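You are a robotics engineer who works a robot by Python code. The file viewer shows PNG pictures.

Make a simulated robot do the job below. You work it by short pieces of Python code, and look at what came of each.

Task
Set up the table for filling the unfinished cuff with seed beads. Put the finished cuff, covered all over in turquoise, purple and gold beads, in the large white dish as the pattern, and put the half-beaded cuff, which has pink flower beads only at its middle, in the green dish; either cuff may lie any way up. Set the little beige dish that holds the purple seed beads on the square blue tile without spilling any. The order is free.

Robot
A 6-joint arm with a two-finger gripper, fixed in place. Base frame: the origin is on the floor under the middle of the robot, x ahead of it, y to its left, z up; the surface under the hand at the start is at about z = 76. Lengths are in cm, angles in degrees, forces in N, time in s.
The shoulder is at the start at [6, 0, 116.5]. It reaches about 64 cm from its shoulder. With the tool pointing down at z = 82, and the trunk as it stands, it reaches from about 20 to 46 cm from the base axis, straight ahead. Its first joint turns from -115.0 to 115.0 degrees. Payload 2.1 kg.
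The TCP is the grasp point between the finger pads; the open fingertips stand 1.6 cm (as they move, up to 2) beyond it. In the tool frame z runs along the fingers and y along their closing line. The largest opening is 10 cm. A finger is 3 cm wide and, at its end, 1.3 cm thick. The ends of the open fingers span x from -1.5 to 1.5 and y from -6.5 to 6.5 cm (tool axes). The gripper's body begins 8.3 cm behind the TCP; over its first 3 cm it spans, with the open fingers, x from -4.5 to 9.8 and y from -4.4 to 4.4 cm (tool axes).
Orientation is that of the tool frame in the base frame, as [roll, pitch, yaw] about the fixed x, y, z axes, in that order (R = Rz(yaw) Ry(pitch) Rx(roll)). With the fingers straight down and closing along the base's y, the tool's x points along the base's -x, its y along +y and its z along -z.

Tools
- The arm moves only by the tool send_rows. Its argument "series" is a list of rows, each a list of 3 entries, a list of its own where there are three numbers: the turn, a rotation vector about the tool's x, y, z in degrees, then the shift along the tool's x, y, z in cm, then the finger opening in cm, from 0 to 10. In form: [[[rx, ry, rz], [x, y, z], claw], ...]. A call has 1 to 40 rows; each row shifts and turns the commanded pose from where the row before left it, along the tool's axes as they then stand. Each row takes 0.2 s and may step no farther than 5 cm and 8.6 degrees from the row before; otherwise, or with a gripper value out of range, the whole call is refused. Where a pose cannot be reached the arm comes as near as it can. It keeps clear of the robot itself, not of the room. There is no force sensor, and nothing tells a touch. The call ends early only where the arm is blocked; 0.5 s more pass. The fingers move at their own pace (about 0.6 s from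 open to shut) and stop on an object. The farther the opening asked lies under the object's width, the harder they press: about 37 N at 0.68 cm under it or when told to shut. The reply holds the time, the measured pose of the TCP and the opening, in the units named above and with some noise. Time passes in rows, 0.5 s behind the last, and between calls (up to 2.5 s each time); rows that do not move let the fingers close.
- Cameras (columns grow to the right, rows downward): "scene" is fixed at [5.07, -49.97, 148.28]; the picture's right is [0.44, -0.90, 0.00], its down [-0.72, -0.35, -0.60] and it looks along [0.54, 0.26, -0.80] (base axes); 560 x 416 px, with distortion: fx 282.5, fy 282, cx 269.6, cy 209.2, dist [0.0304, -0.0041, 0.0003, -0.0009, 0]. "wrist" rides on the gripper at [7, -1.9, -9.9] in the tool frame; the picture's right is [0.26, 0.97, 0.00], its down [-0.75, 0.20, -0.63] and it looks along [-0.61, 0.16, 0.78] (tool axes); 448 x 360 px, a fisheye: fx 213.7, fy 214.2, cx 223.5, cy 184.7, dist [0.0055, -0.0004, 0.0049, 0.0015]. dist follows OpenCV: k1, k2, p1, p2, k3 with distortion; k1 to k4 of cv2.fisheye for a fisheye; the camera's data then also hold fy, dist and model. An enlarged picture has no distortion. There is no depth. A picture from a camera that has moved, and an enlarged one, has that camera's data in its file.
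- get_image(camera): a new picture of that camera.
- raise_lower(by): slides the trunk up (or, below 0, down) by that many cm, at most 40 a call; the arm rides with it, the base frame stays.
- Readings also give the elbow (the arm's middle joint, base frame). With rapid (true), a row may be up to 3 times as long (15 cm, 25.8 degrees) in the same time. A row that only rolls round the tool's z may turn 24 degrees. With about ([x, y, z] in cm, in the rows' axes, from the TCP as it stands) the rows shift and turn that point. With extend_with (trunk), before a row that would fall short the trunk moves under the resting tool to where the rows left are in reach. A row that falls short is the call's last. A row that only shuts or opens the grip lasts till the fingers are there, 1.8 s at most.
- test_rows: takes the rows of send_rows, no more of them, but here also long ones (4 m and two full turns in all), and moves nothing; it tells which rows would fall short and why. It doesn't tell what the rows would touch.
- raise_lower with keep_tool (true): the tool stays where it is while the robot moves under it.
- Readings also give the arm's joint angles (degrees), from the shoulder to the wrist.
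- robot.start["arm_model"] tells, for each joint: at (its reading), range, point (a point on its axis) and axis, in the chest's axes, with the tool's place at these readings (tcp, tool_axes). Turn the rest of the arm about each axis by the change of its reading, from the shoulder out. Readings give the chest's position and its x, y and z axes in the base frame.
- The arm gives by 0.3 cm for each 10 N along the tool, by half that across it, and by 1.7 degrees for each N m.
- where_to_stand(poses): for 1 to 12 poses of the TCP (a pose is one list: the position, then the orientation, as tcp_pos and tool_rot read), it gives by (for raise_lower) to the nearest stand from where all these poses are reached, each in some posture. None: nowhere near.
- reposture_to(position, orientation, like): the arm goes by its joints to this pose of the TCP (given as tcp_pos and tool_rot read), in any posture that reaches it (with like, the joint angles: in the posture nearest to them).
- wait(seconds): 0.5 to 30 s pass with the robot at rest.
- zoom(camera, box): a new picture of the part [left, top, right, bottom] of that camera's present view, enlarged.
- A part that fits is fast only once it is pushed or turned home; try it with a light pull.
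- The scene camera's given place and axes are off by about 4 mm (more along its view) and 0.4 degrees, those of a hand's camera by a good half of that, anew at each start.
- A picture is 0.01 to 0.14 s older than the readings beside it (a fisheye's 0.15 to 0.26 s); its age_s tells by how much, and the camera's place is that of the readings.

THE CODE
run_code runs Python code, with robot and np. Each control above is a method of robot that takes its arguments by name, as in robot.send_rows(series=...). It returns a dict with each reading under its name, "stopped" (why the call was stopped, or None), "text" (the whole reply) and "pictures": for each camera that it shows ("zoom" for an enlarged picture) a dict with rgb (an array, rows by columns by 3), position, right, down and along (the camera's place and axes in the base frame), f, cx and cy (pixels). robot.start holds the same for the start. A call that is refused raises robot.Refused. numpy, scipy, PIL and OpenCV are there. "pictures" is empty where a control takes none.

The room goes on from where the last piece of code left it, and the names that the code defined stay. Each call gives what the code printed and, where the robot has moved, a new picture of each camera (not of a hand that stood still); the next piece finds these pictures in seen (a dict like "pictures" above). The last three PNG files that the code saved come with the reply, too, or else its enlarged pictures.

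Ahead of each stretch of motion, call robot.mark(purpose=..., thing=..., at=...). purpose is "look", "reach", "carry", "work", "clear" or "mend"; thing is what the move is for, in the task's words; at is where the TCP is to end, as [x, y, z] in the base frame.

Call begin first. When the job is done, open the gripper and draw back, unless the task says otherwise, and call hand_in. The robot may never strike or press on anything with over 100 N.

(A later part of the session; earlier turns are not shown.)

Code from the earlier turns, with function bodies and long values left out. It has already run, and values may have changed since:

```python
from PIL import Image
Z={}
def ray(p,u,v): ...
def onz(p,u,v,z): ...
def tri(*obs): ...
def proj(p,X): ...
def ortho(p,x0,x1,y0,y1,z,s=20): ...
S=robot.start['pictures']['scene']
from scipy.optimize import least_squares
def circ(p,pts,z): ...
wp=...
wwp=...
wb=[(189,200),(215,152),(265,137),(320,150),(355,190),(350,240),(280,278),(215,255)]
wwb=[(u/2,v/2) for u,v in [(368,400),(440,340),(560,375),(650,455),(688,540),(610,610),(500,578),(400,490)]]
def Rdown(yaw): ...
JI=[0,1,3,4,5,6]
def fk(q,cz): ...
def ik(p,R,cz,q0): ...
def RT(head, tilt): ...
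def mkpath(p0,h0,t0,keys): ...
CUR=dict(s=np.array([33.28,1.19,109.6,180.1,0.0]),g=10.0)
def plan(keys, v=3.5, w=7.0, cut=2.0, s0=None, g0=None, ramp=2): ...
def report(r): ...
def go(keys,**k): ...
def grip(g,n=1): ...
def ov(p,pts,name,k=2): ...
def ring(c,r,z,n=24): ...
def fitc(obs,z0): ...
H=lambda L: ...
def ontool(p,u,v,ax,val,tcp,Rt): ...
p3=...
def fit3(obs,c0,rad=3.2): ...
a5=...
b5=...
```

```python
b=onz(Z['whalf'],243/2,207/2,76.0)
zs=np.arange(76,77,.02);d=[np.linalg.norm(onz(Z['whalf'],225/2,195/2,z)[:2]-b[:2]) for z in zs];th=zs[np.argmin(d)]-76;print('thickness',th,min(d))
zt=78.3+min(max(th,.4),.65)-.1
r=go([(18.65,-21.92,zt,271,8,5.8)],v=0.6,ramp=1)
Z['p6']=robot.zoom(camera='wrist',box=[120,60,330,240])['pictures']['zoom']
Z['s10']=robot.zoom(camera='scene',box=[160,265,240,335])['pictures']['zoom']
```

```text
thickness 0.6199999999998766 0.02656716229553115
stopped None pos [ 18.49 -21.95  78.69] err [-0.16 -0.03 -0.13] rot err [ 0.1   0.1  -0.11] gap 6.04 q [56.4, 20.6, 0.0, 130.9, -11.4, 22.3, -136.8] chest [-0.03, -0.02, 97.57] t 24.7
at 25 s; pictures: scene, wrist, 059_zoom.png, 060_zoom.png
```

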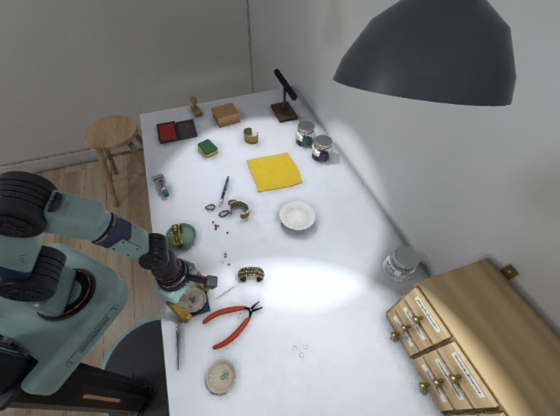

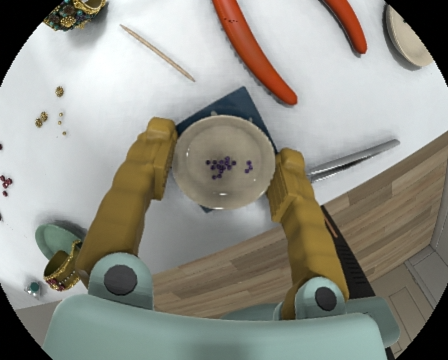

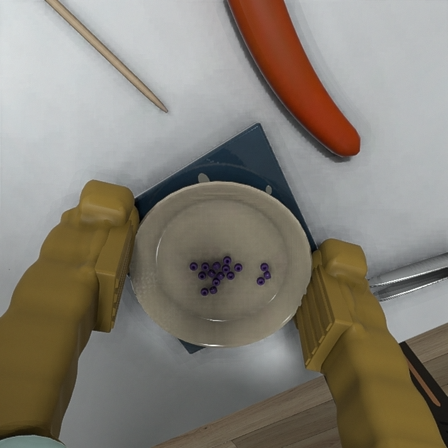

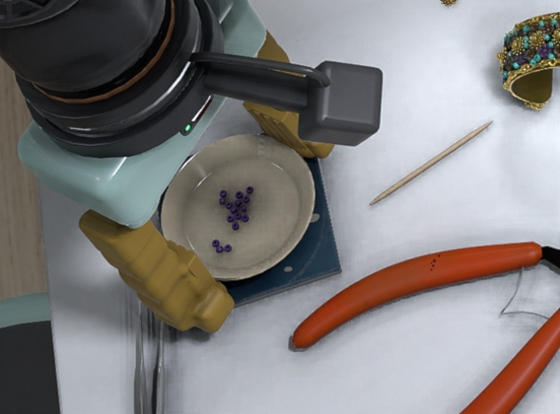

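```python
robot.mark(purpose='clear',thing='little beige dish with the purple seed beads',at=[18.65,-21.6,83])
r=robot.send_rows(series=[[[0,0,0],[0,0,0],g] for g in (6.6,7.6)]);CUR['g']=7.6;report(r)
Z['p7']=robot.zoom(camera='wrist',box=[120,60,330,240])['pictures']['zoom']
hd=np.array([np.cos(np.radians(296)),np.sin(np.radians(296))]);G=np.r_[np.array([30.4,-32.05])-1.75*hd,79.1];print(G)
keys=[(18.65,-21.7,84.5,271,8,7.6),(*(G[:2]-1.5*hd),85.5,296,48,5.0),(*(G[:2]-1.2*hd),84,296,48,5.0)]
rows,P=plan(keys,v=2.6,w=5,cut=2.5);print(len(rows),robot.test_rows(series=rows)['text'])
q=np.array([r['joint angles'][i] for i in JI])
for k in list(P)+[np.r_[G,296,48]]:
    q,e=ik(k[:3],RT(k[3],k[4]),97.57,q);print(k,q.round(0),round(e,2))
```

```text
stopped None pos [ 18.48 -21.94  78.69] err [-0.17 -0.02 -0.13] rot err [ 0.1   0.1  -0.11] gap 7.63 q [56.4, 20.6, 0.0, 131.0, -11.5, 22.2, -136.8] chest [-0.03, -0.02, 97.57] t 25.9
[ 29.63 -30.48  79.1 ]
14 every row is in reach
[ 18.65 -21.89  79.64 271.     8.     7.6 ] [  56.   19.  131.  -11.   24. -138.] 0.0
[ 18.65 -21.82  81.28 271.     8.     7.6 ] [  56.   15.  130.   -9.   29. -139.] 0.0
[ 18.99 -21.98  83.66 271.83   9.32   7.51] [  55.   10.  128.   -9.   34. -140.] 0.0
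[ 20.03 -22.69  84.55 274.33  13.33   7.25] [  52.    9.  128.  -14.   32. -136.] 0.0
[ 21.06 -23.44  84.73 276.84  17.35   6.99] [  50.    9.  129.  -20.   29. -131.] 0.0
[ 22.1  -24.18  84.83 279.35  21.36   6.73] [  48.    9.  130.  -28.   25. -124.] 0.0
[ 23.13 -24.93  84.93 281.85  25.37   6.47] [  46.   10.  131.  -38.   22. -114.] 0.0
[ 24.17 -25.67  85.03 284.36  29.38   6.21] [  45.   11.  132.  -53.   19. -101.] 0.0
[ 25.2  -26.42  85.13 286.87  33.39   5.95] [ 43.  12. 133. -72.  17. -83.] 0.0
[ 26.24 -27.16  85.23 289.37  37.4    5.69] [ 43.  14. 134. -95.  17. -62.] 0.0
[ 27.27 -27.91  85.33 291.88  41.41   5.43] [  42.   16.  134. -116.   19.  -43.] 0.0
[ 28.32 -28.68  85.3  294.39  45.42   5.17] [  42.   18.  135. -134.   23.  -27.] 0.0
[ 29.03 -29.25  84.8  295.98  47.97   5.  ] [  43.   21.  135. -144.   27.  -19.] 0.0
[ 29.11 -29.4   84.   296.    48.     5.  ] [  43.   24.  135. -146.   29.  -16.] 0.0
[ 29.63 -30.48  79.1  296.    48.  ] [  44.   38.  130. -155.   37.   -7.] 0.0
at 26 s; pictures: scene, wrist, 063_zoom.png
```

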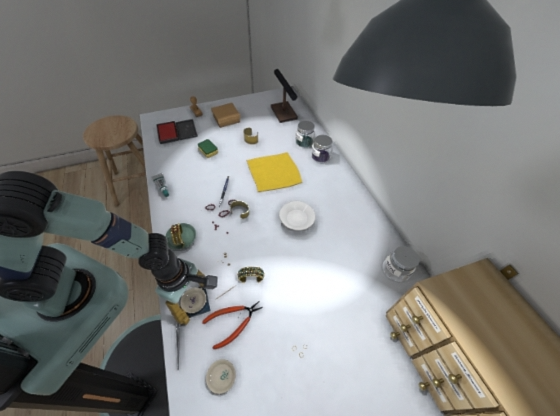

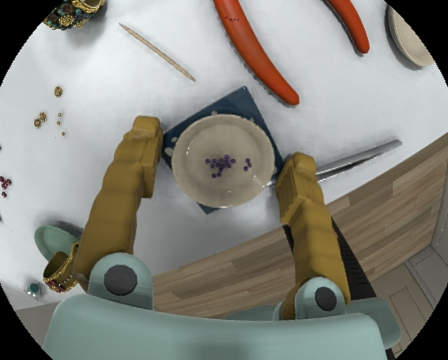

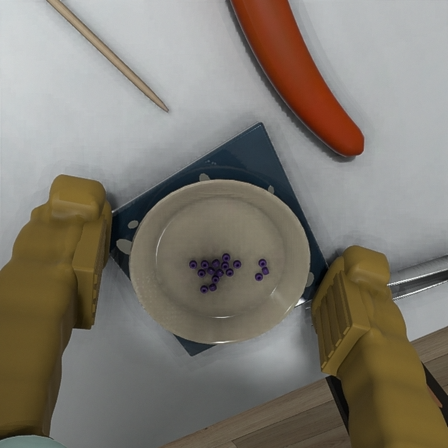

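```python
robot.mark(purpose='reach',thing='finished cuff',at=G.round(1).tolist())
r=go(keys,v=2.6,w=3.8,cut=2.5)
Z['f2']=robot.zoom(camera='wrist',box=[150,90,310,250])['pictures']['zoom']
Z['s11']=robot.zoom(camera='scene',box=[160,225,290,335])['pictures']['zoom']
```

```text
stopped None pos [ 29.22 -29.47  83.98] err [ 0.11 -0.07 -0.02] rot err [ 0.09 -0.18 -0.08] gap 4.97 q [42.9, 23.7, 0.0, 134.6, -146.1, 28.7, -15.8] chest [-0.03, -0.02, 97.57] t 30.2
at 30 s; pictures: scene, wrist, 067_zoom.png, 068_zoom.png
```

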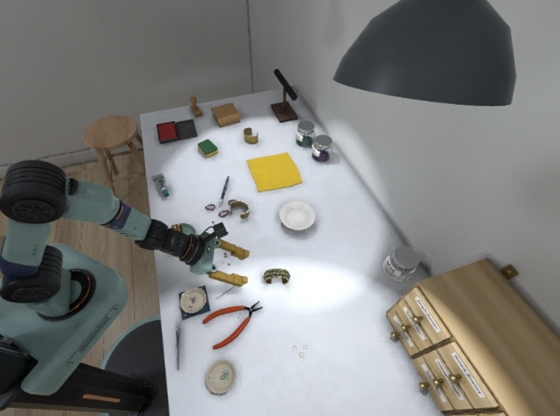

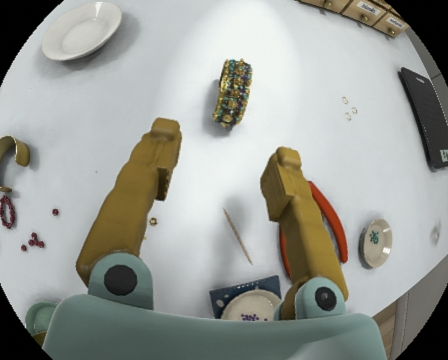

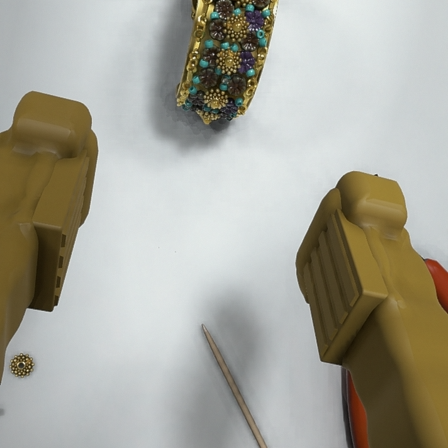

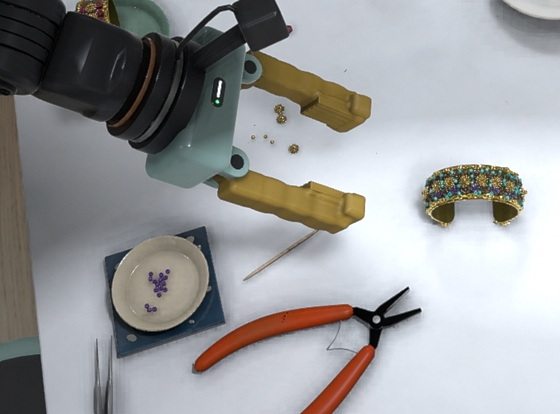

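```python
Z['f3']=robot.zoom(camera='wrist',box=[190,50,275,135])['pictures']['zoom']
Z['s12']=robot.zoom(camera='scene',box=[254,256,300,296])['pictures']['zoom']
Z['w3']=robot.zoom(camera='wrist',box=[35,0,130,70])['pictures']['zoom']
for n in ('f3','s12','w3'):
    a=Z[n]['rgb'];Image.fromarray(a).resize((a.shape[1]*2,a.shape[0]*2),Image.LANCZOS).save(n+'.png')
```

```text
at 30 s; pictures: f3.png, s12.png, w3.png
```

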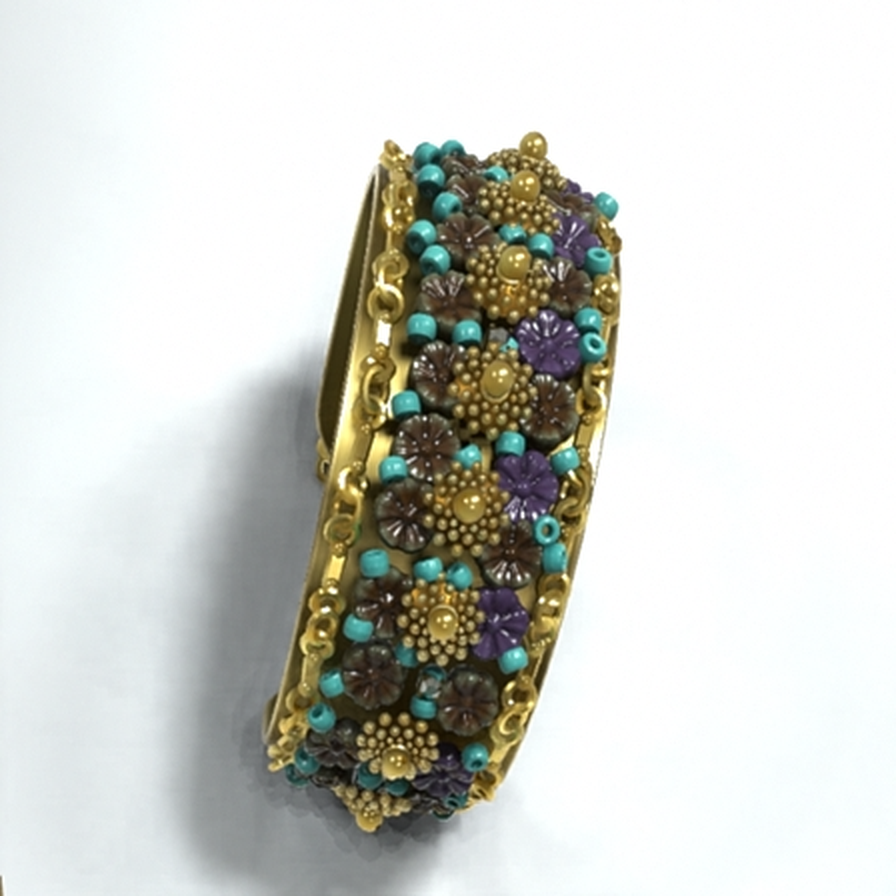

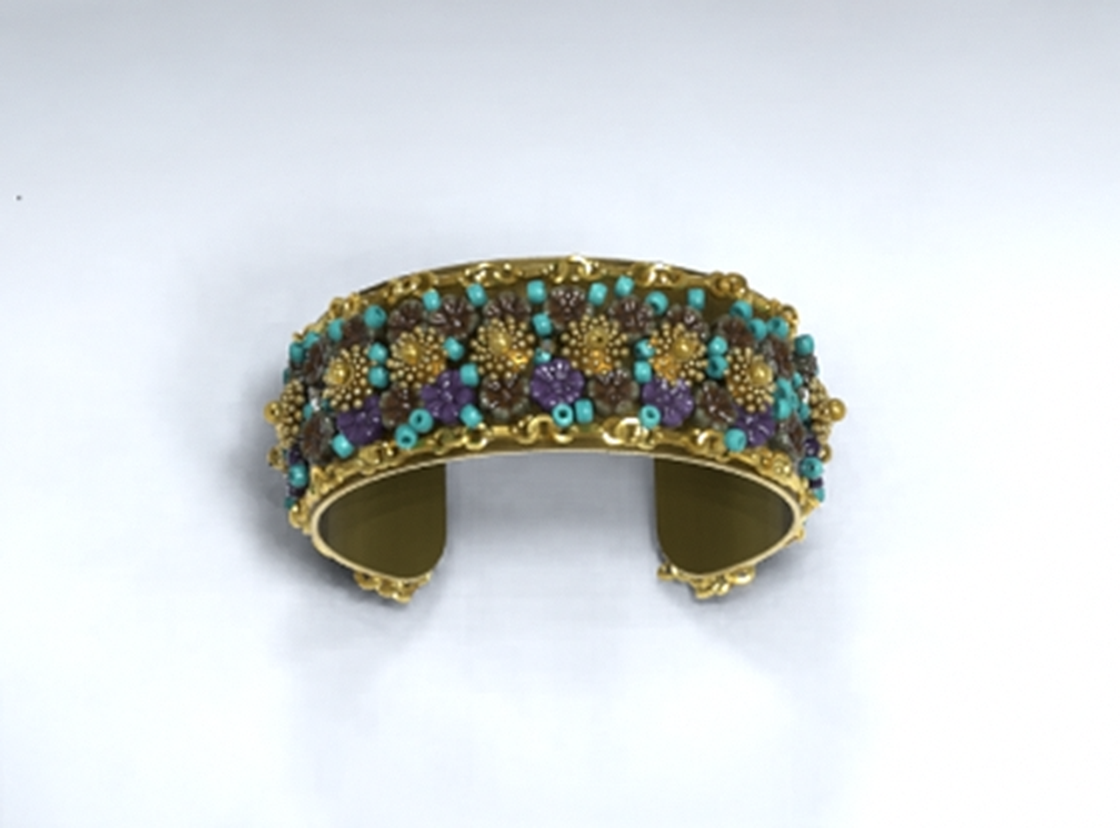

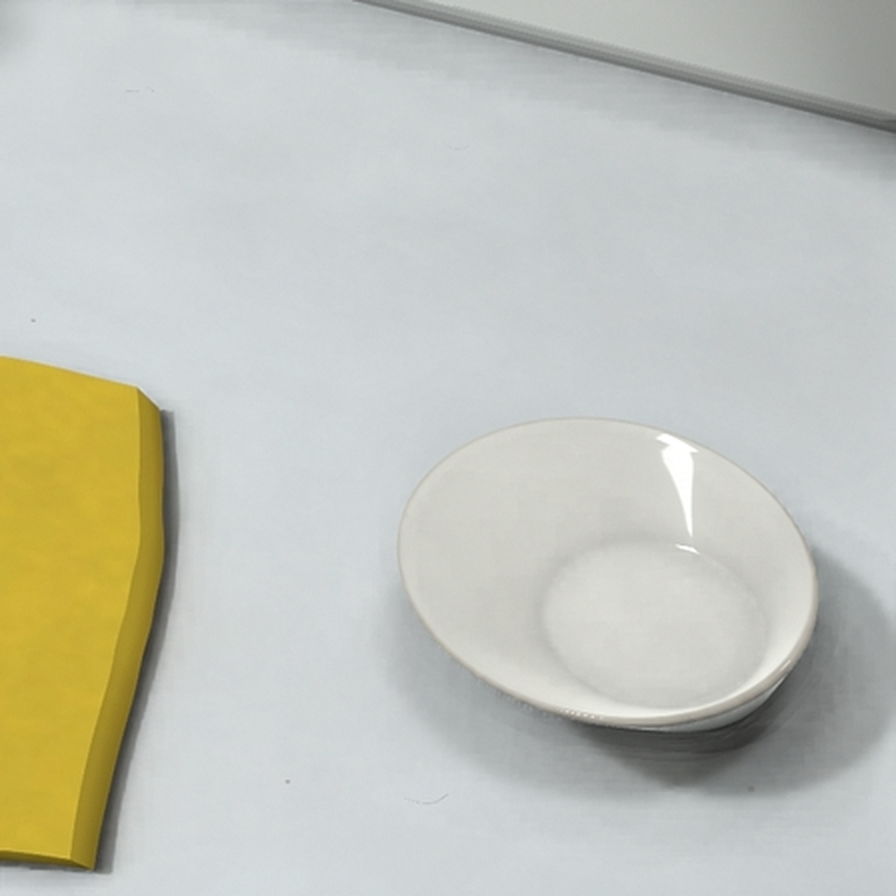

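```python
A=[(272,409),(340,378),(411,353),(494,343),(598,343),(685,350),(760,373),(838,410)]
B=[(370,822),(397,763),(442,623),(467,505),(498,380),(514,262),(526,184),(534,145)]
for sh in (0,1):
  print('shift',sh)
  Q=[tri((Z['s12'],a[0]/2,a[1]/2),(Z['f3'],b[0]/2,b[1]/2)) for a,b in zip(A,B[sh:])]
  for x in Q: print(x)
w3=H([(397,545),(425,475),(500,430),(580,417),(680,436),(770,497),(819,595),(785,680),(700,721),(630,725),(520,700),(435,635)])
print(fitc([(Z['w3'],w3),(Z['ww'],wwp),(Z['white'],wp)],78));print(fitc([(Z['w3'],w3),(Z['ww'],wwp)],78))
w3f=H([(543,610),(570,560),(640,540),(710,560),(760,605),(765,660),(580,683)])
print(fitc([(Z['w3'],w3f),(Z['ww'],wwb),(Z['white'],wb)],76.5));print(fitc([(Z['w3'],w3f),(Z['ww'],wwb)],76.5))
```

```text
shift 0
(array([ 31.59, -34.94,  78.06]), [0.13, 0.13])
(array([ 31.93, -35.55,  78.52]), [0.36, 0.36])
(array([ 32.27, -36.46,  79.6 ]), [0.29, 0.29])
(array([ 32.73, -37.42,  79.96]), [0.25, 0.25])
(array([ 33.25, -38.63,  80.12]), [0.24, 0.24])
(array([ 33.74, -39.67,  80.21]), [0.11, 0.11])
(array([ 34.09, -40.62,  80.  ]), [0.01, 0.01])
(array([ 34.41, -41.61,  79.36]), [0.08, 0.08])
shift 1
(array([ 31.49, -35.16,  78.86]), [0.07, 0.07])
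(array([ 31.82, -36.  ,  80.05]), [0.12, 0.12])
(array([ 32.25, -36.76,  80.68]), [0.11, 0.11])
(array([ 32.67, -37.7 ,  81.1 ]), [0.13, 0.13])
(array([ 33.26, -38.83,  81.07]), [0.14, 0.14])
(array([ 33.73, -39.79,  80.86]), [0.13, 0.13])
(array([ 34.07, -40.67,  80.35]), [0.13, 0.13])
(array([ 53.7 , -35.31,  78.51,   5.49]), np.float64(0.37))
(array([ 53.36, -34.9 ,  78.91,   5.41]), np.float64(0.13))
(array([ 53.71, -35.24,  76.97,   3.24]), np.float64(0.31))
(array([ 53.4 , -34.9 ,  77.35,   3.21]), np.float64(0.1))
at 30 s; pictures: none, as the robot has not moved
```

```python
zs=[79.0,80.28,80.92,81.17,81.17,80.92,80.42]
PW=np.array([onz(Z['f3'],b[0]/2,b[1]/2,z) for b,z in zip(B[1:],zs)]);print(PW)
C=(PW[3]+PW[4])[:2]/2;hdg=np.degrees(np.arctan2(*(PW[-1]-PW[0])[1::-1]))%360;print(C,hdg)
hd=np.array([np.cos(np.radians(hdg)),np.sin(np.radians(hdg))]);G=np.r_[C-1.75*hd,79.1];print(G)
keys=[(*(G[:2]-1.8*hd),82.3,hdg,48,4.8),(*G,hdg,48,4.6)]
rows,P=plan(keys,v=2.0,cut=2.0);t=robot.test_rows(series=rows)['text'];print(len(rows),t)
q=np.array([r['joint angles'][i] for i in JI])
for k in P:
    q,e=ik(k[:3],RT(k[3],k[4]),97.57,q);print(k,q.round(0),round(e,2))
if 'every row' in t and abs(hdg-295)<4 and np.linalg.norm(C-[33.05,-38.3])<.6:
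    robot.mark(purpose='reach',thing='finished cuff',at=G.round(1).tolist())
    r=go(keys,v=2.0,cut=2.0)
    Z['f4']=robot.zoom(camera='wrist',box=[150,80,310,240])['pictures']['zoom']
    Z['s13']=robot.zoom(camera='scene',box=[225,235,310,305])['pictures']['zoom']
```

```text
[[ 31.54 -35.12  79.  ]
 [ 31.9  -35.91  80.28]
 [ 32.31 -36.64  80.92]
 [ 32.79 -37.7   81.17]
 [ 33.38 -38.81  81.17]
 [ 33.84 -39.79  80.92]
 [ 34.18 -40.66  80.42]]
[ 33.08 -38.26] 295.4624427899537
[ 32.33 -36.68  79.1 ]
7 every row is in reach
[ 29.36 -29.98  83.83 295.94  48.     4.98] [  43.   25.  133. -146.   28.  -16.] 0.0
[ 29.86 -31.14  83.48 295.83  48.     4.94] [  45.   28.  129. -147.   27.  -17.] 0.0
[ 30.62 -32.89  82.95 295.67  48.     4.88] [  46.   31.  123. -147.   25.  -18.] 0.0
[ 31.35 -34.56  82.22 295.52  48.     4.81] [  47.   36.  117. -146.   23.  -20.] 0.0
[ 31.91 -35.8   80.82 295.46  48.     4.71] [  48.   41.  113. -148.   23.  -19.] 0.0
[ 32.19 -36.39  79.67 295.46  48.     4.64] [  49.   44.  110. -149.   24.  -18.] 0.0
[ 32.33 -36.68  79.1  295.46  48.     4.6 ] [  49.   46.  108. -150.   24.  -17.] 0.0
stopped None pos [ 32.33 -36.87  79.15] err [-0.   -0.19  0.05] rot err [-0.06 -0.1   0.01] gap 4.66 q [48.9, 45.8, 0.0, 108.2, -150.2, 23.9, -17.0] chest [-0.02, -0.03, 97.57] t 32.0
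at 32 s; pictures: scene, wrist, 075_zoom.png, 076_zoom.png
```

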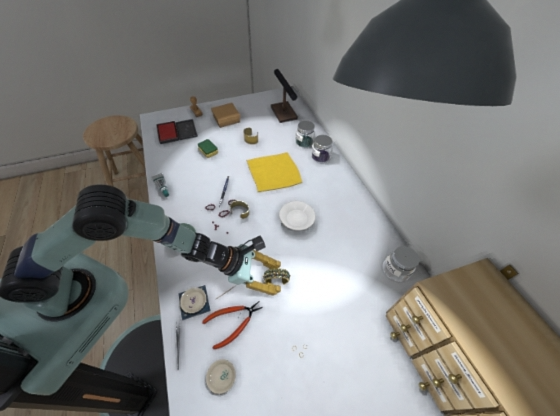

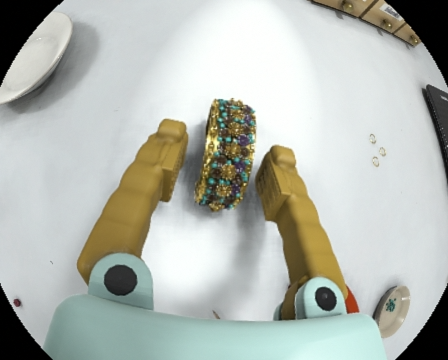

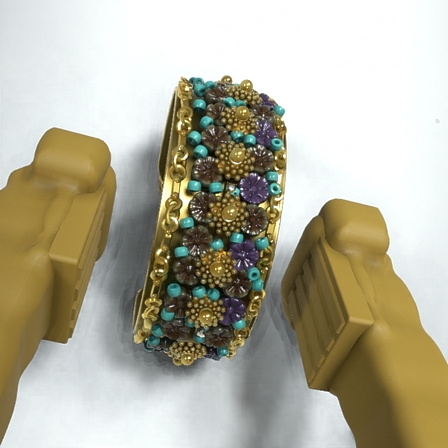

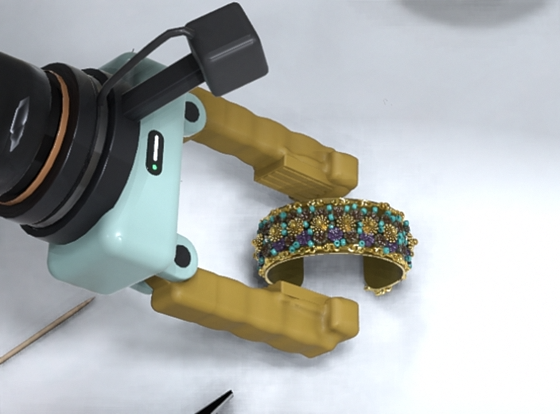

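```python
Wg=seen['wrist']
Z['w4']=robot.zoom(camera='wrist',box=[0,5,90,110])['pictures']['zoom']
r=grip(0.9)
Z['f5']=robot.zoom(camera='wrist',box=[150,80,310,240])['pictures']['zoom']
Z['s14']=robot.zoom(camera='scene',box=[225,235,310,305])['pictures']['zoom']
```

```text
stopped None pos [ 32.35 -36.87  79.1 ] err [ 0.02 -0.19  0.  ] rot err [-0.06 -0.1   0.01] gap 1.23 q [48.9, 45.9, 0.0, 108.1, -150.1, 23.9, -17.0] chest [-0.02, -0.03, 97.57] t 33.2
at 33 s; pictures: scene, wrist, 078_zoom.png, 080_zoom.png, 081_zoom.png
```

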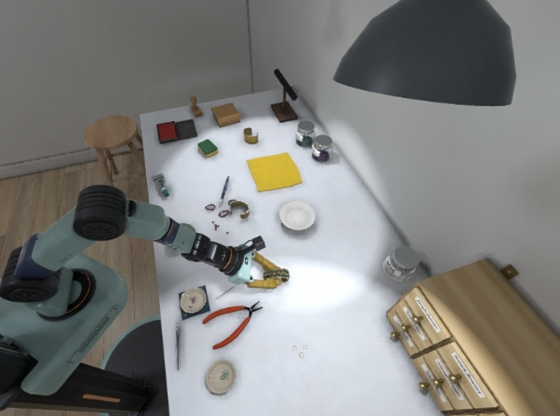

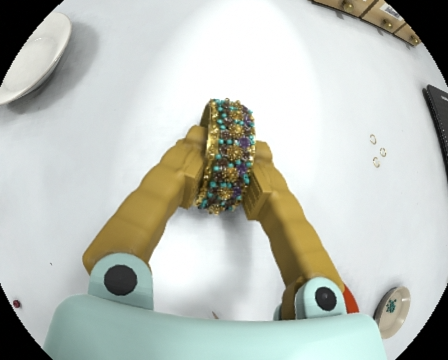

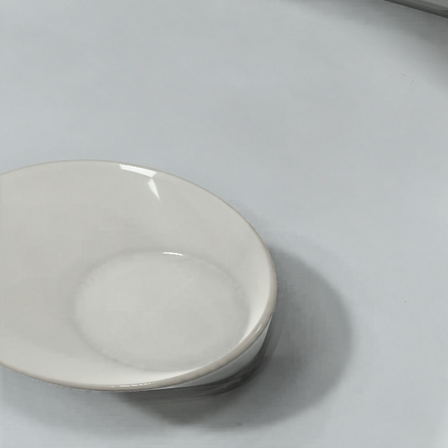

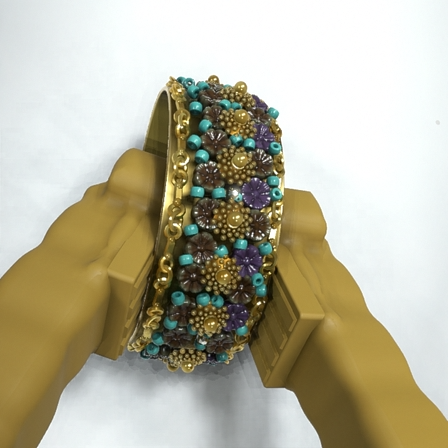

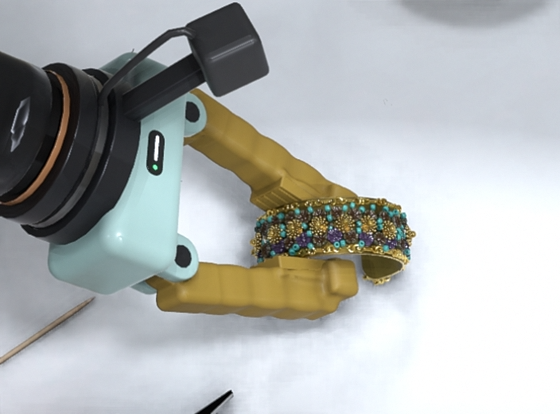

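```python
keys=[(*G[:2],84.0,hdg,48,.9),(52.6,-34.0,84.0,312,48,.9),(52.6,-34.0,82.4,312,48,.9)]
rows,P=plan(keys,v=2.2,cut=2.2);t=robot.test_rows(series=rows)['text'];print(len(rows),t)
q=np.array([r['joint angles'][i] for i in JI]);ok=True
for k in list(P)+[np.array([52.6,-34,79.8,312,48,0])]:
    q1,e=ik(k[:3],RT(k[3],k[4]),97.57,q);print(k,q1.round(0),round(e,2));ok&=(e<.05 and np.abs(q1-q).max()<24);q=q1
if ok and 'every row' in t:
    robot.mark(purpose='carry',thing='finished cuff',at=[52.6,-34.0,80])
    r=go(keys,v=2.2,cut=2.2)
    Z['f6']=robot.zoom(camera='wrist',box=[130,50,320,240])['pictures']['zoom']
    Z['s15']=robot.zoom(camera='scene',box=[255,180,335,245])['pictures']['zoom']
```

```text
14 every row is in reach
[ 32.33 -36.68  79.81 295.46  48.     0.9 ] [  49.   44.  109. -149.   23.  -19.] 0.0
[ 32.33 -36.68  81.24 295.46  48.     0.9 ] [  49.   41.  109. -145.   21.  -22.] 0.0
[ 32.74 -36.62  83.29 295.8   48.     0.9 ] [  48.   38.  109. -137.   17.  -31.] 0.0
[ 34.66 -36.37  84.   297.36  48.     0.9 ] [  46.   38.  105. -127.   15.  -41.] 0.0
[ 36.78 -36.09  84.   299.09  48.     0.9 ] [  44.   40.  100. -119.   14.  -49.] 0.0
[ 38.89 -35.81  84.   300.82  48.     0.9 ] [  42.   43.   95. -108.   14.  -59.] 0.0
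[ 41.01 -35.53  84.   302.55  48.     0.9 ] [ 40.  45.  89. -96.  13. -72.] 0.0
[ 43.13 -35.25  84.   304.28  48.     0.9 ] [ 38.  48.  83. -82.  13. -86.] 0.0
[ 45.25 -34.97  84.   306.01  48.     0.9 ] [  36.   52.   76.  -68.   14. -101.] 0.0
[ 47.37 -34.69  84.   307.73  48.     0.9 ] [  35.   56.   68.  -54.   16. -116.] 0.0
[ 49.49 -34.41  84.   309.46  48.     0.9 ] [  33.   61.   58.  -41.   19. -129.] 0.0
[ 51.61 -34.13  83.91 311.19  48.     0.9 ] [  32.   67.   45.  -31.   25. -140.] 0.0
[ 52.6  -34.    83.11 312.    48.     0.9 ] [  32.   73.   36.  -27.   28. -145.] 0.0
[ 52.6 -34.   82.4 312.   48.    0.9] [  32.   74.   36.  -28.   27. -144.] 0.0
[ 52.6 -34.   79.8 312.   48.    0. ] [  32.   78.   34.  -30.   25. -141.] 0.0
stopped None pos [ 52.58 -34.16  82.31] err [-0.02 -0.16 -0.09] rot err [ 0.01 -0.17 -0.35] gap 1.23 q [31.7, 73.8, 0.0, 35.1, -27.8, 26.9, -143.5] chest [-0.02, -0.02, 97.57] t 36.4
at 36 s; pictures: scene, wrist, 085_zoom.png, 086_zoom.png
```

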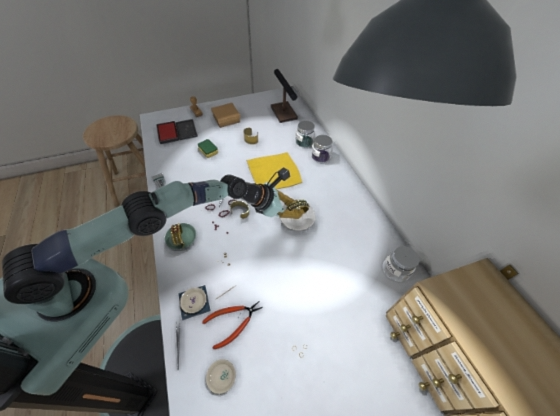

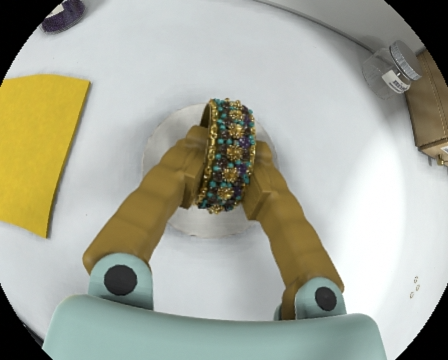

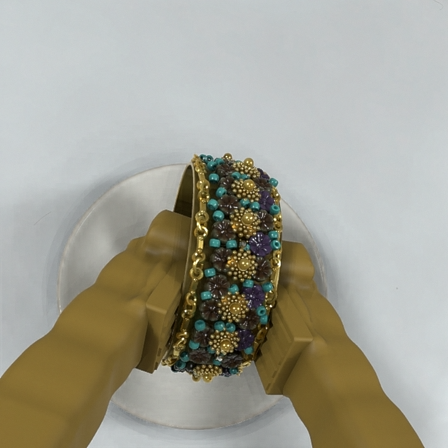

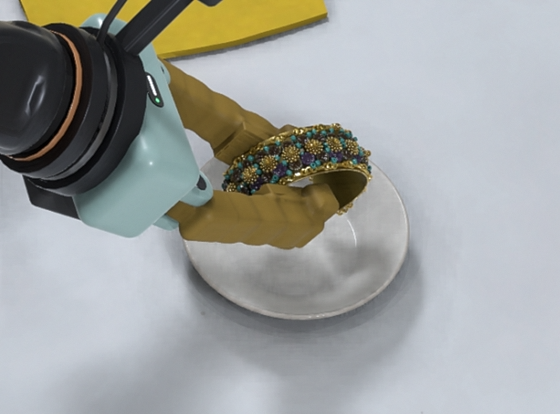

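```python
w6=[(57,285),(70,235),(105,191),(150,168),(185,163),(300,220),(322,260),(115,402),(160,424),(210,429),(255,419)]
w4=[(0,175),(40,163),(90,160),(160,171),(230,207),(268,255),(276,290),(255,340),(200,378),(130,391),(60,385),(0,363)]
print('w6+w3+w4',fitc([(Z['f6'],w6),(Z['w3'],w3),(Z['w4'],w4)],78.5))
print('w6+ww',fitc([(Z['f6'],w6),(Z['ww'],wwp)],78.5))
print('w6+scene',fitc([(Z['f6'],w6),(Z['white'],wp)],78.5))
res=fitc([(Z['f6'],w6),(Z['w3'],w3),(Z['w4'],w4)],78.5)[0]
w4f=[(76,310),(95,272),(135,253),(180,253),(225,272),(247,310),(95,345),(140,368)]
for nm,p,rim,fl in [('w3',Z['w3'],w3,w3f),('w4',Z['w4'],w4,w4f),('ww',Z['ww'],wwp,wwb),('sc',Z['white'],wp,wb)]:
    c=circ(p,rim,res[2])[0];zs=np.arange(75.5,78,.02);d=[np.linalg.norm(circ(p,fl,z)[0][:2]-c[:2]) for z in zs];print(nm,c,'floor',zs[np.argmin(d)].round(2),round(min(d),2))
print('cuff',onz(Z['f6'],243,265,84.4),onz(Z['f6'],248,218,84.4))
print('cuff before',onz(Z['f4'],228,215,81.17),onz(Z['f4'],236,158,81.17))
# table specks for local table height
print(tri((Z['w3'],287/2,781/2),(Z['white'],168,275)))
Image.fromarray(Z['w4']['rgb']).resize((1344,1344),Image.LANCZOS).save('a.png')
```

```text
w6+w3+w4 (array([ 53.69, -35.1 ,  78.66,   5.46]), np.float64(0.15))
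w6+ww (array([ 53.66, -35.17,  78.49,   5.48]), np.float64(0.11))
w6+scene (array([ 53.76, -35.34,  78.16,   5.53]), np.float64(0.22))
w3 [ 53.72 -35.08   5.48] floor 77.1 0.03
w4 [ 53.65 -35.14   5.46] floor 77.12 0.08
ww [ 53.5  -35.05   5.44] floor 77.14 0.03
sc [ 53.45 -35.58   5.42] floor 77.2 0.1
cuff [ 53.03 -34.89  84.4 ] [ 53.96 -35.81  84.4 ]
cuff before [ 32.69 -37.66  81.17] [ 33.25 -38.74  81.17]
(array([ 48.22, -29.24,  80.77]), [4.78, 4.78])
at 36 s; pictures: a.png
```

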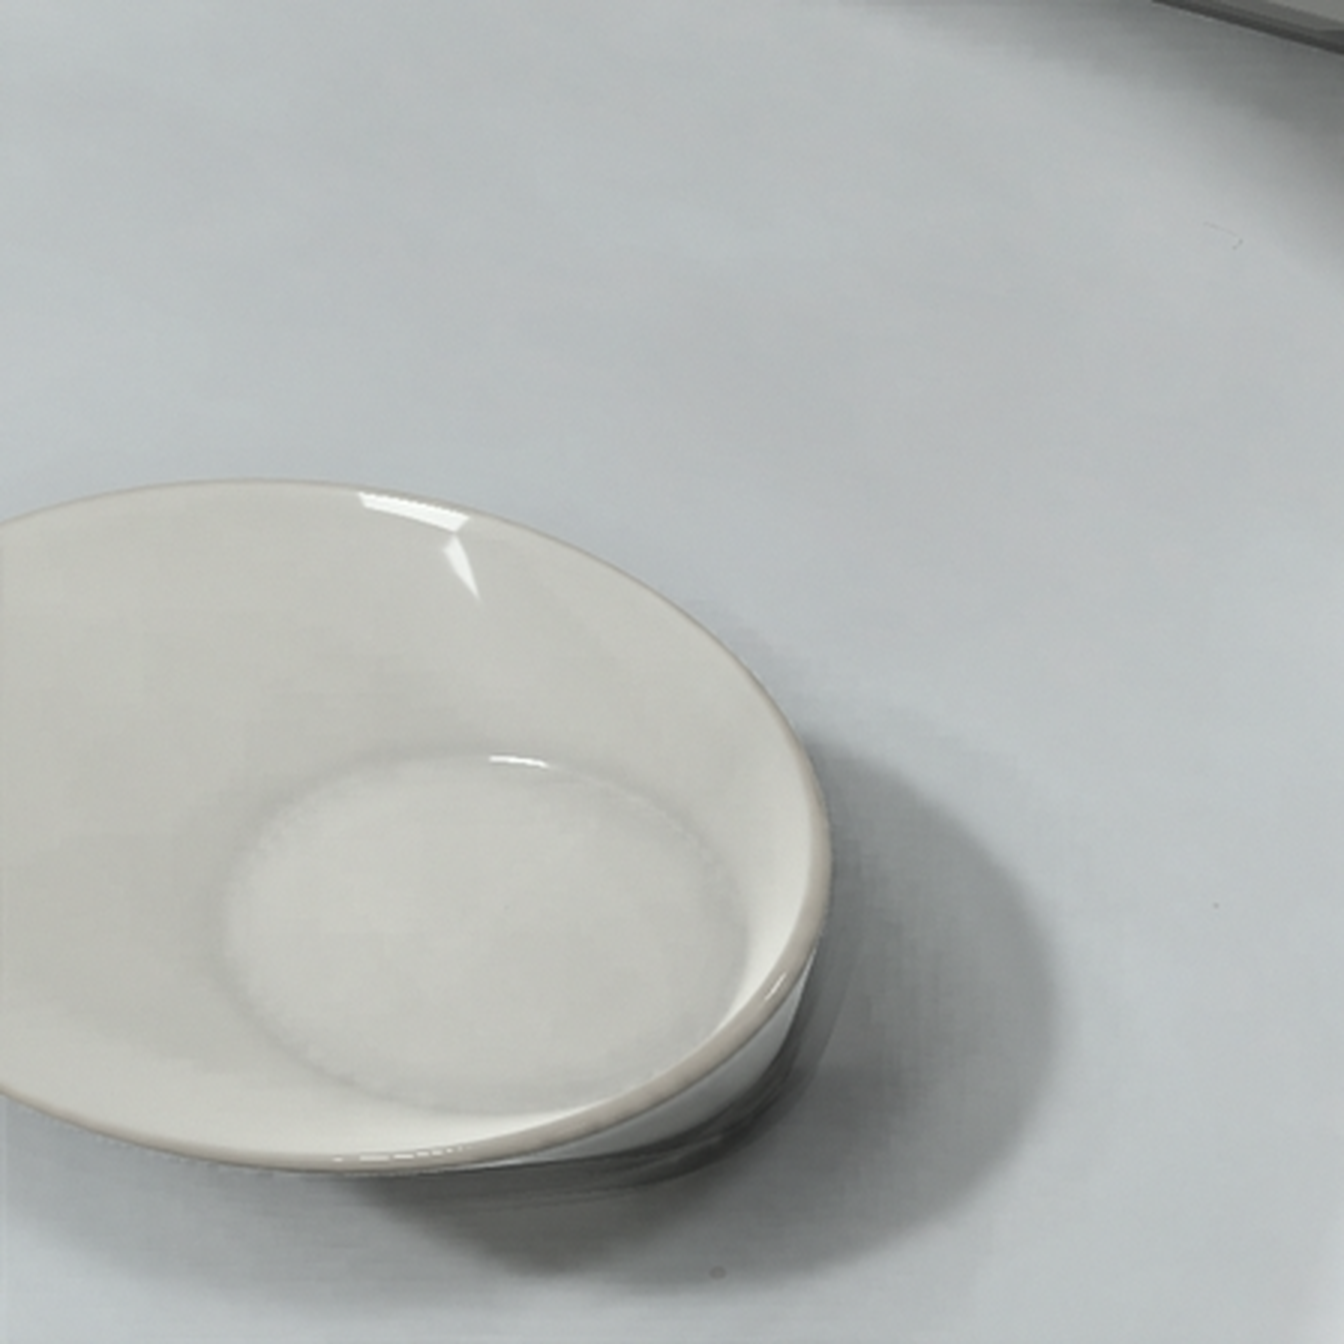

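```python
r=go([(52.72,-33.85,80.0,312,48,.9)],v=0.9,ramp=1)
Z['f7']=robot.zoom(camera='wrist',box=[130,50,320,240])['pictures']['zoom']
Z['s16']=robot.zoom(camera='scene',box=[265,188,325,240])['pictures']['zoom']
```

```text
stopped None pos [ 52.66 -34.08  80.18] err [-0.06 -0.23  0.18] rot err [ 0.01 -0.17 -0.25] gap 1.23 q [31.5, 77.8, 0.0, 33.3, -30.3, 25.1, -140.6] chest [-0.02, -0.02, 97.57] t 37.7
at 38 s; pictures: scene, wrist, 089_zoom.png, 090_zoom.png
```

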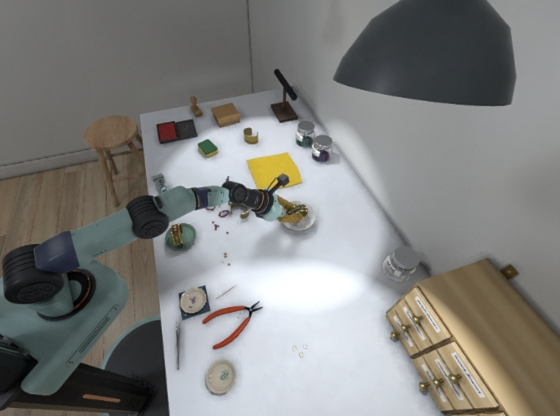

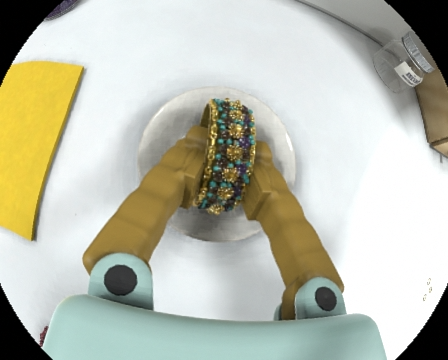

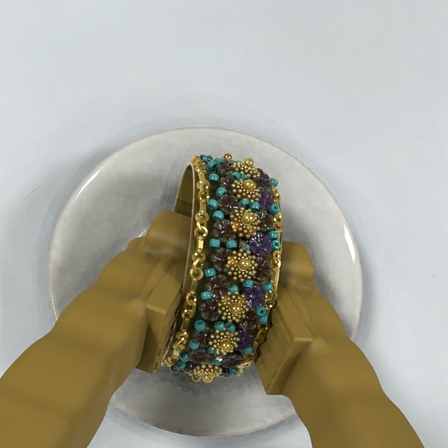

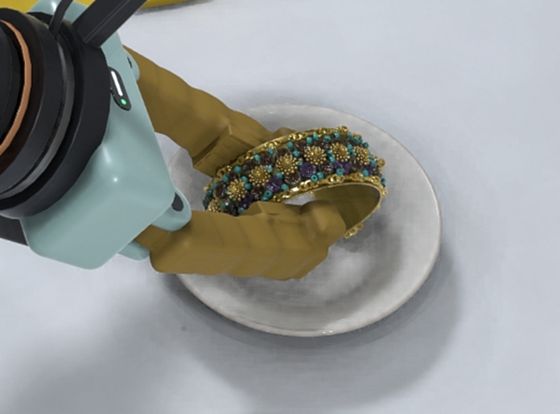

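```python
robot.mark(purpose='clear',thing='finished cuff',at=[44,-27,92])
r=robot.send_rows(series=[[[0,0,0],[0,0,0],g] for g in (2.2,4.0)]);CUR['g']=4.0;report(r)
Z['f8']=robot.zoom(camera='wrist',box=[130,50,320,240])['pictures']['zoom']
Z['s17']=robot.zoom(camera='scene',box=[265,188,325,240])['pictures']['zoom']
keys=[(50.2,-31.1,85,312,48,4.4),(45.5,-27,92,312,40,7)]
rows,P=plan(keys,v=3,cut=2.5);t=robot.test_rows(series=rows)['text'];print(len(rows),t)
q=np.array([r['joint angles'][i] for i in JI])
for k in P:
    q,e=ik(k[:3],RT(k[3],k[4]),97.57,q);print(k,q.round(0),round(e,2))
```

```text
stopped None pos [ 52.7  -34.07  80.16] err [-0.02 -0.22  0.16] rot err [ 0.01 -0.17 -0.25] gap 3.99 q [31.4, 78.1, 0.0, 32.8, -30.2, 25.3, -140.8] chest [-0.02, -0.02, 97.57] t 39.1
8 every row is in reach
[ 52.37 -33.47  80.7  312.    48.     4.06] [  31.   73.   42.  -35.   22. -136.] 0.0
[ 51.67 -32.7   82.09 312.    48.     4.17] [  31.   66.   52.  -41.   20. -129.] 0.0
[ 50.6  -31.56  84.16 312.    47.82   4.38] [  30.   58.   63.  -47.   18. -122.] 0.0
[ 49.4  -30.41  86.17 312.    46.58   4.85] [  30.   51.   70.  -45.   19. -124.] 0.0
[ 48.11 -29.28  88.12 312.    44.44   5.56] [  29.   44.   75.  -37.   22. -131.] 0.0
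[ 46.8  -28.14  90.06 312.    42.22   6.28] [  29.   39.   78.  -30.   26. -138.] 0.0
[ 45.93 -27.38  91.35 312.    40.74   6.76] [  29.   35.   79.  -26.   29. -142.] 0.0
[ 45.5 -27.   92.  312.   40.    7. ] [  29.   34.   80.  -25.   31. -144.] 0.0
at 39 s; pictures: scene, wrist, 093_zoom.png, 094_zoom.png
```

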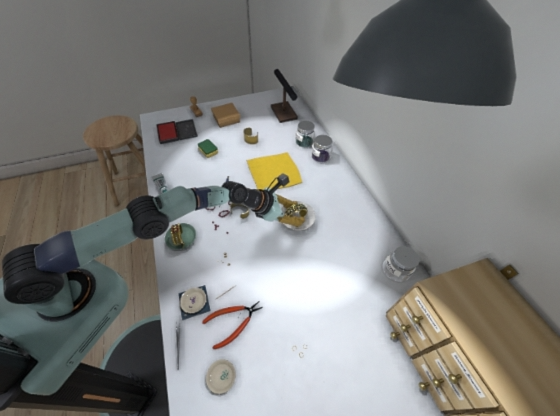

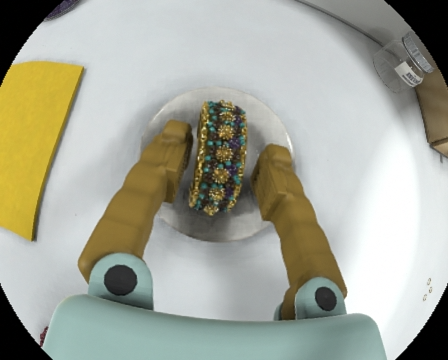

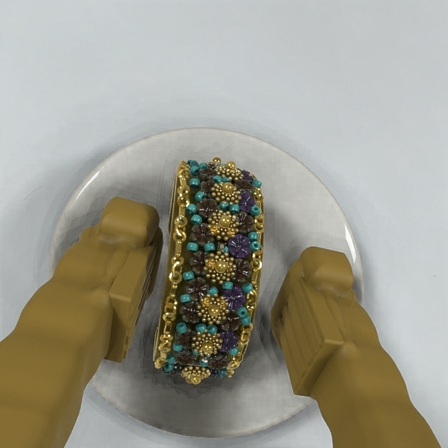

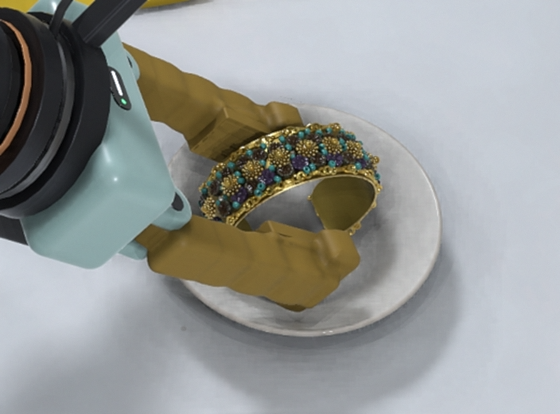

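```python
robot.mark(purpose='clear',thing='finished cuff',at=[45.5,-27,92])
r=go([(50.6,-31.4,85,312,48,7.0),(45.5,-27,92,312,40,10)],v=2.6,cut=2.5)
for n,b in dict(e1=[268,188,328,240],e2=[165,275,225,328],e3=[152,210,210,260]).items():
    Z[n]=robot.zoom(camera='scene',box=b)['pictures']['zoom']
```

```text
stopped None pos [ 45.43 -27.11  91.98] err [-0.07 -0.11 -0.02] rot err [-0.07 -0.07  0.  ] gap 9.99 q [29.0, 33.6, 0.0, 79.7, -24.6, 30.6, -143.8] chest [-0.04, -0.01, 97.57] t 41.6
at 42 s; pictures: scene, wrist, 098_zoom.png, 099_zoom.png, 100_zoom.png
```

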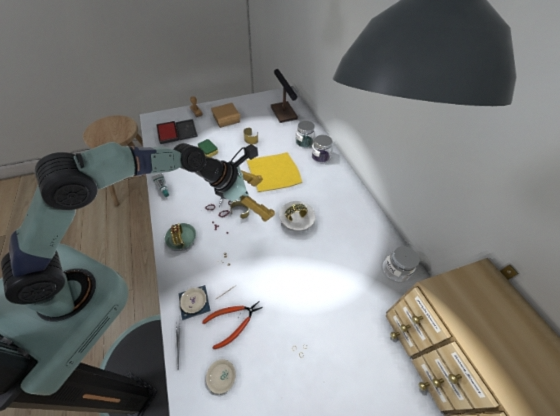

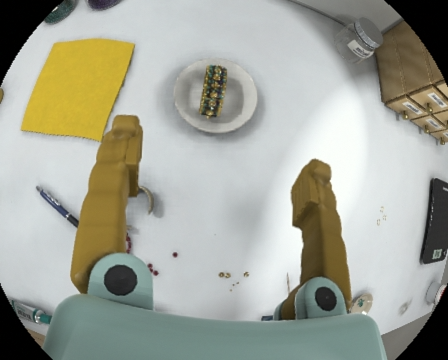

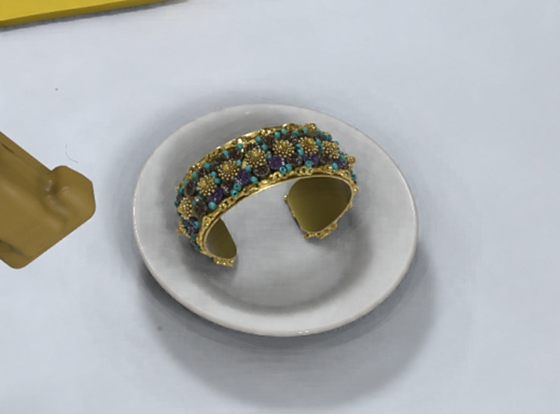

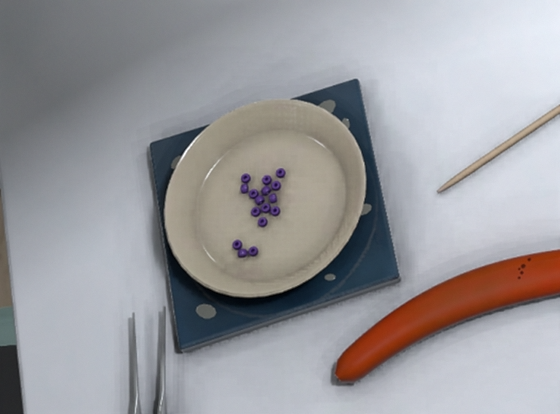

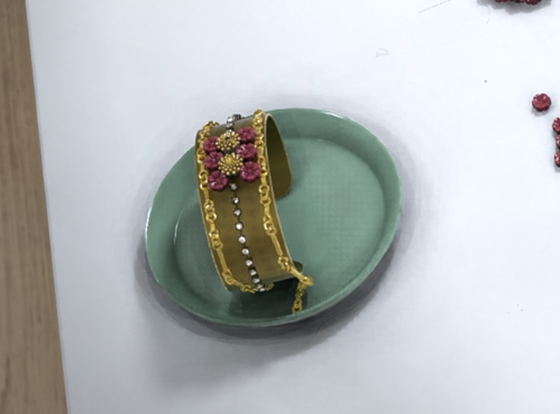

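```python
E=robot.get_image(camera='scene')['pictures']['scene']
a=ortho(S,0,80,-60,15,75.9,9);b=ortho(E,0,80,-60,15,75.9,9)
Image.fromarray(np.hstack([a,b])).save('cmp.png')
rim=[(165,215),(190,140),(240,105),(285,98),(335,115),(367,175),(345,245),(300,285),(255,297),(195,275)]
print(circ(Z['e2'],rim,77.6))
```

```text
(array([ 18.53, -22.05,   3.22]), np.float64(0.07))
at 42 s; pictures: cmp.png
```

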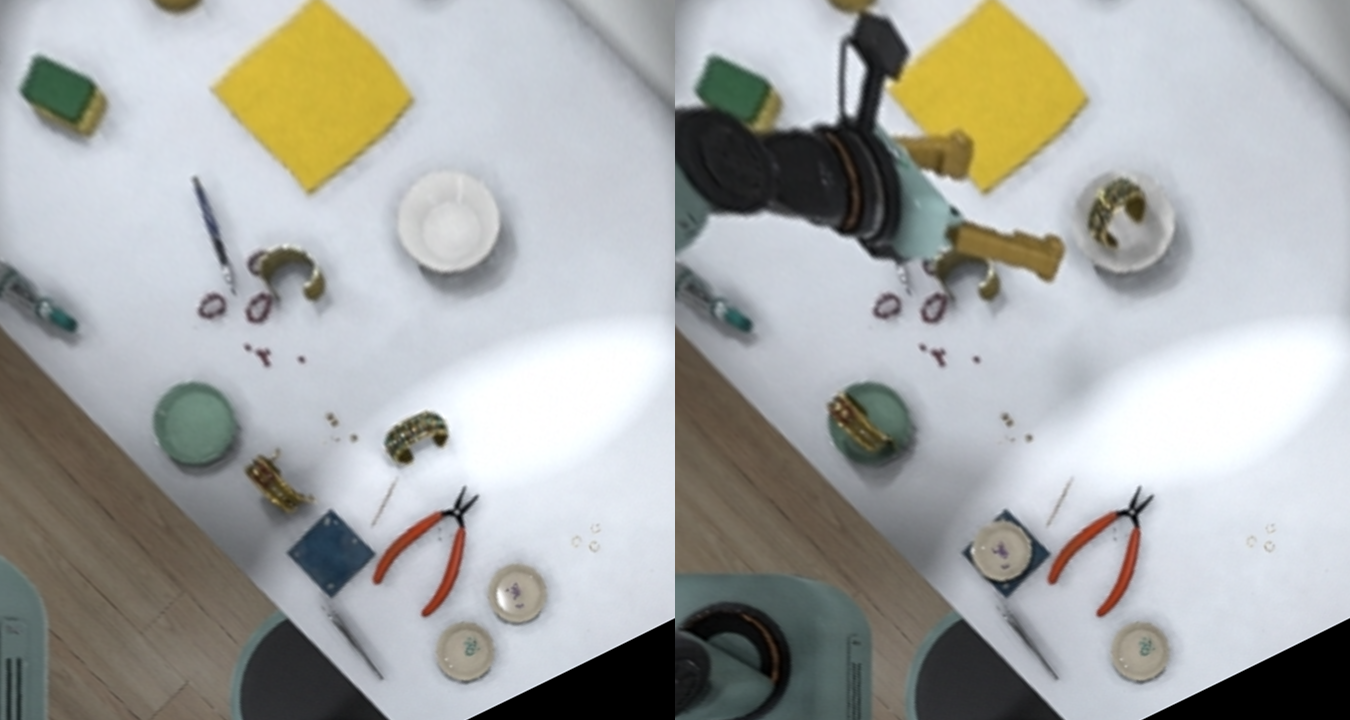

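Request:
hand_in()

```text
Handed in.
```

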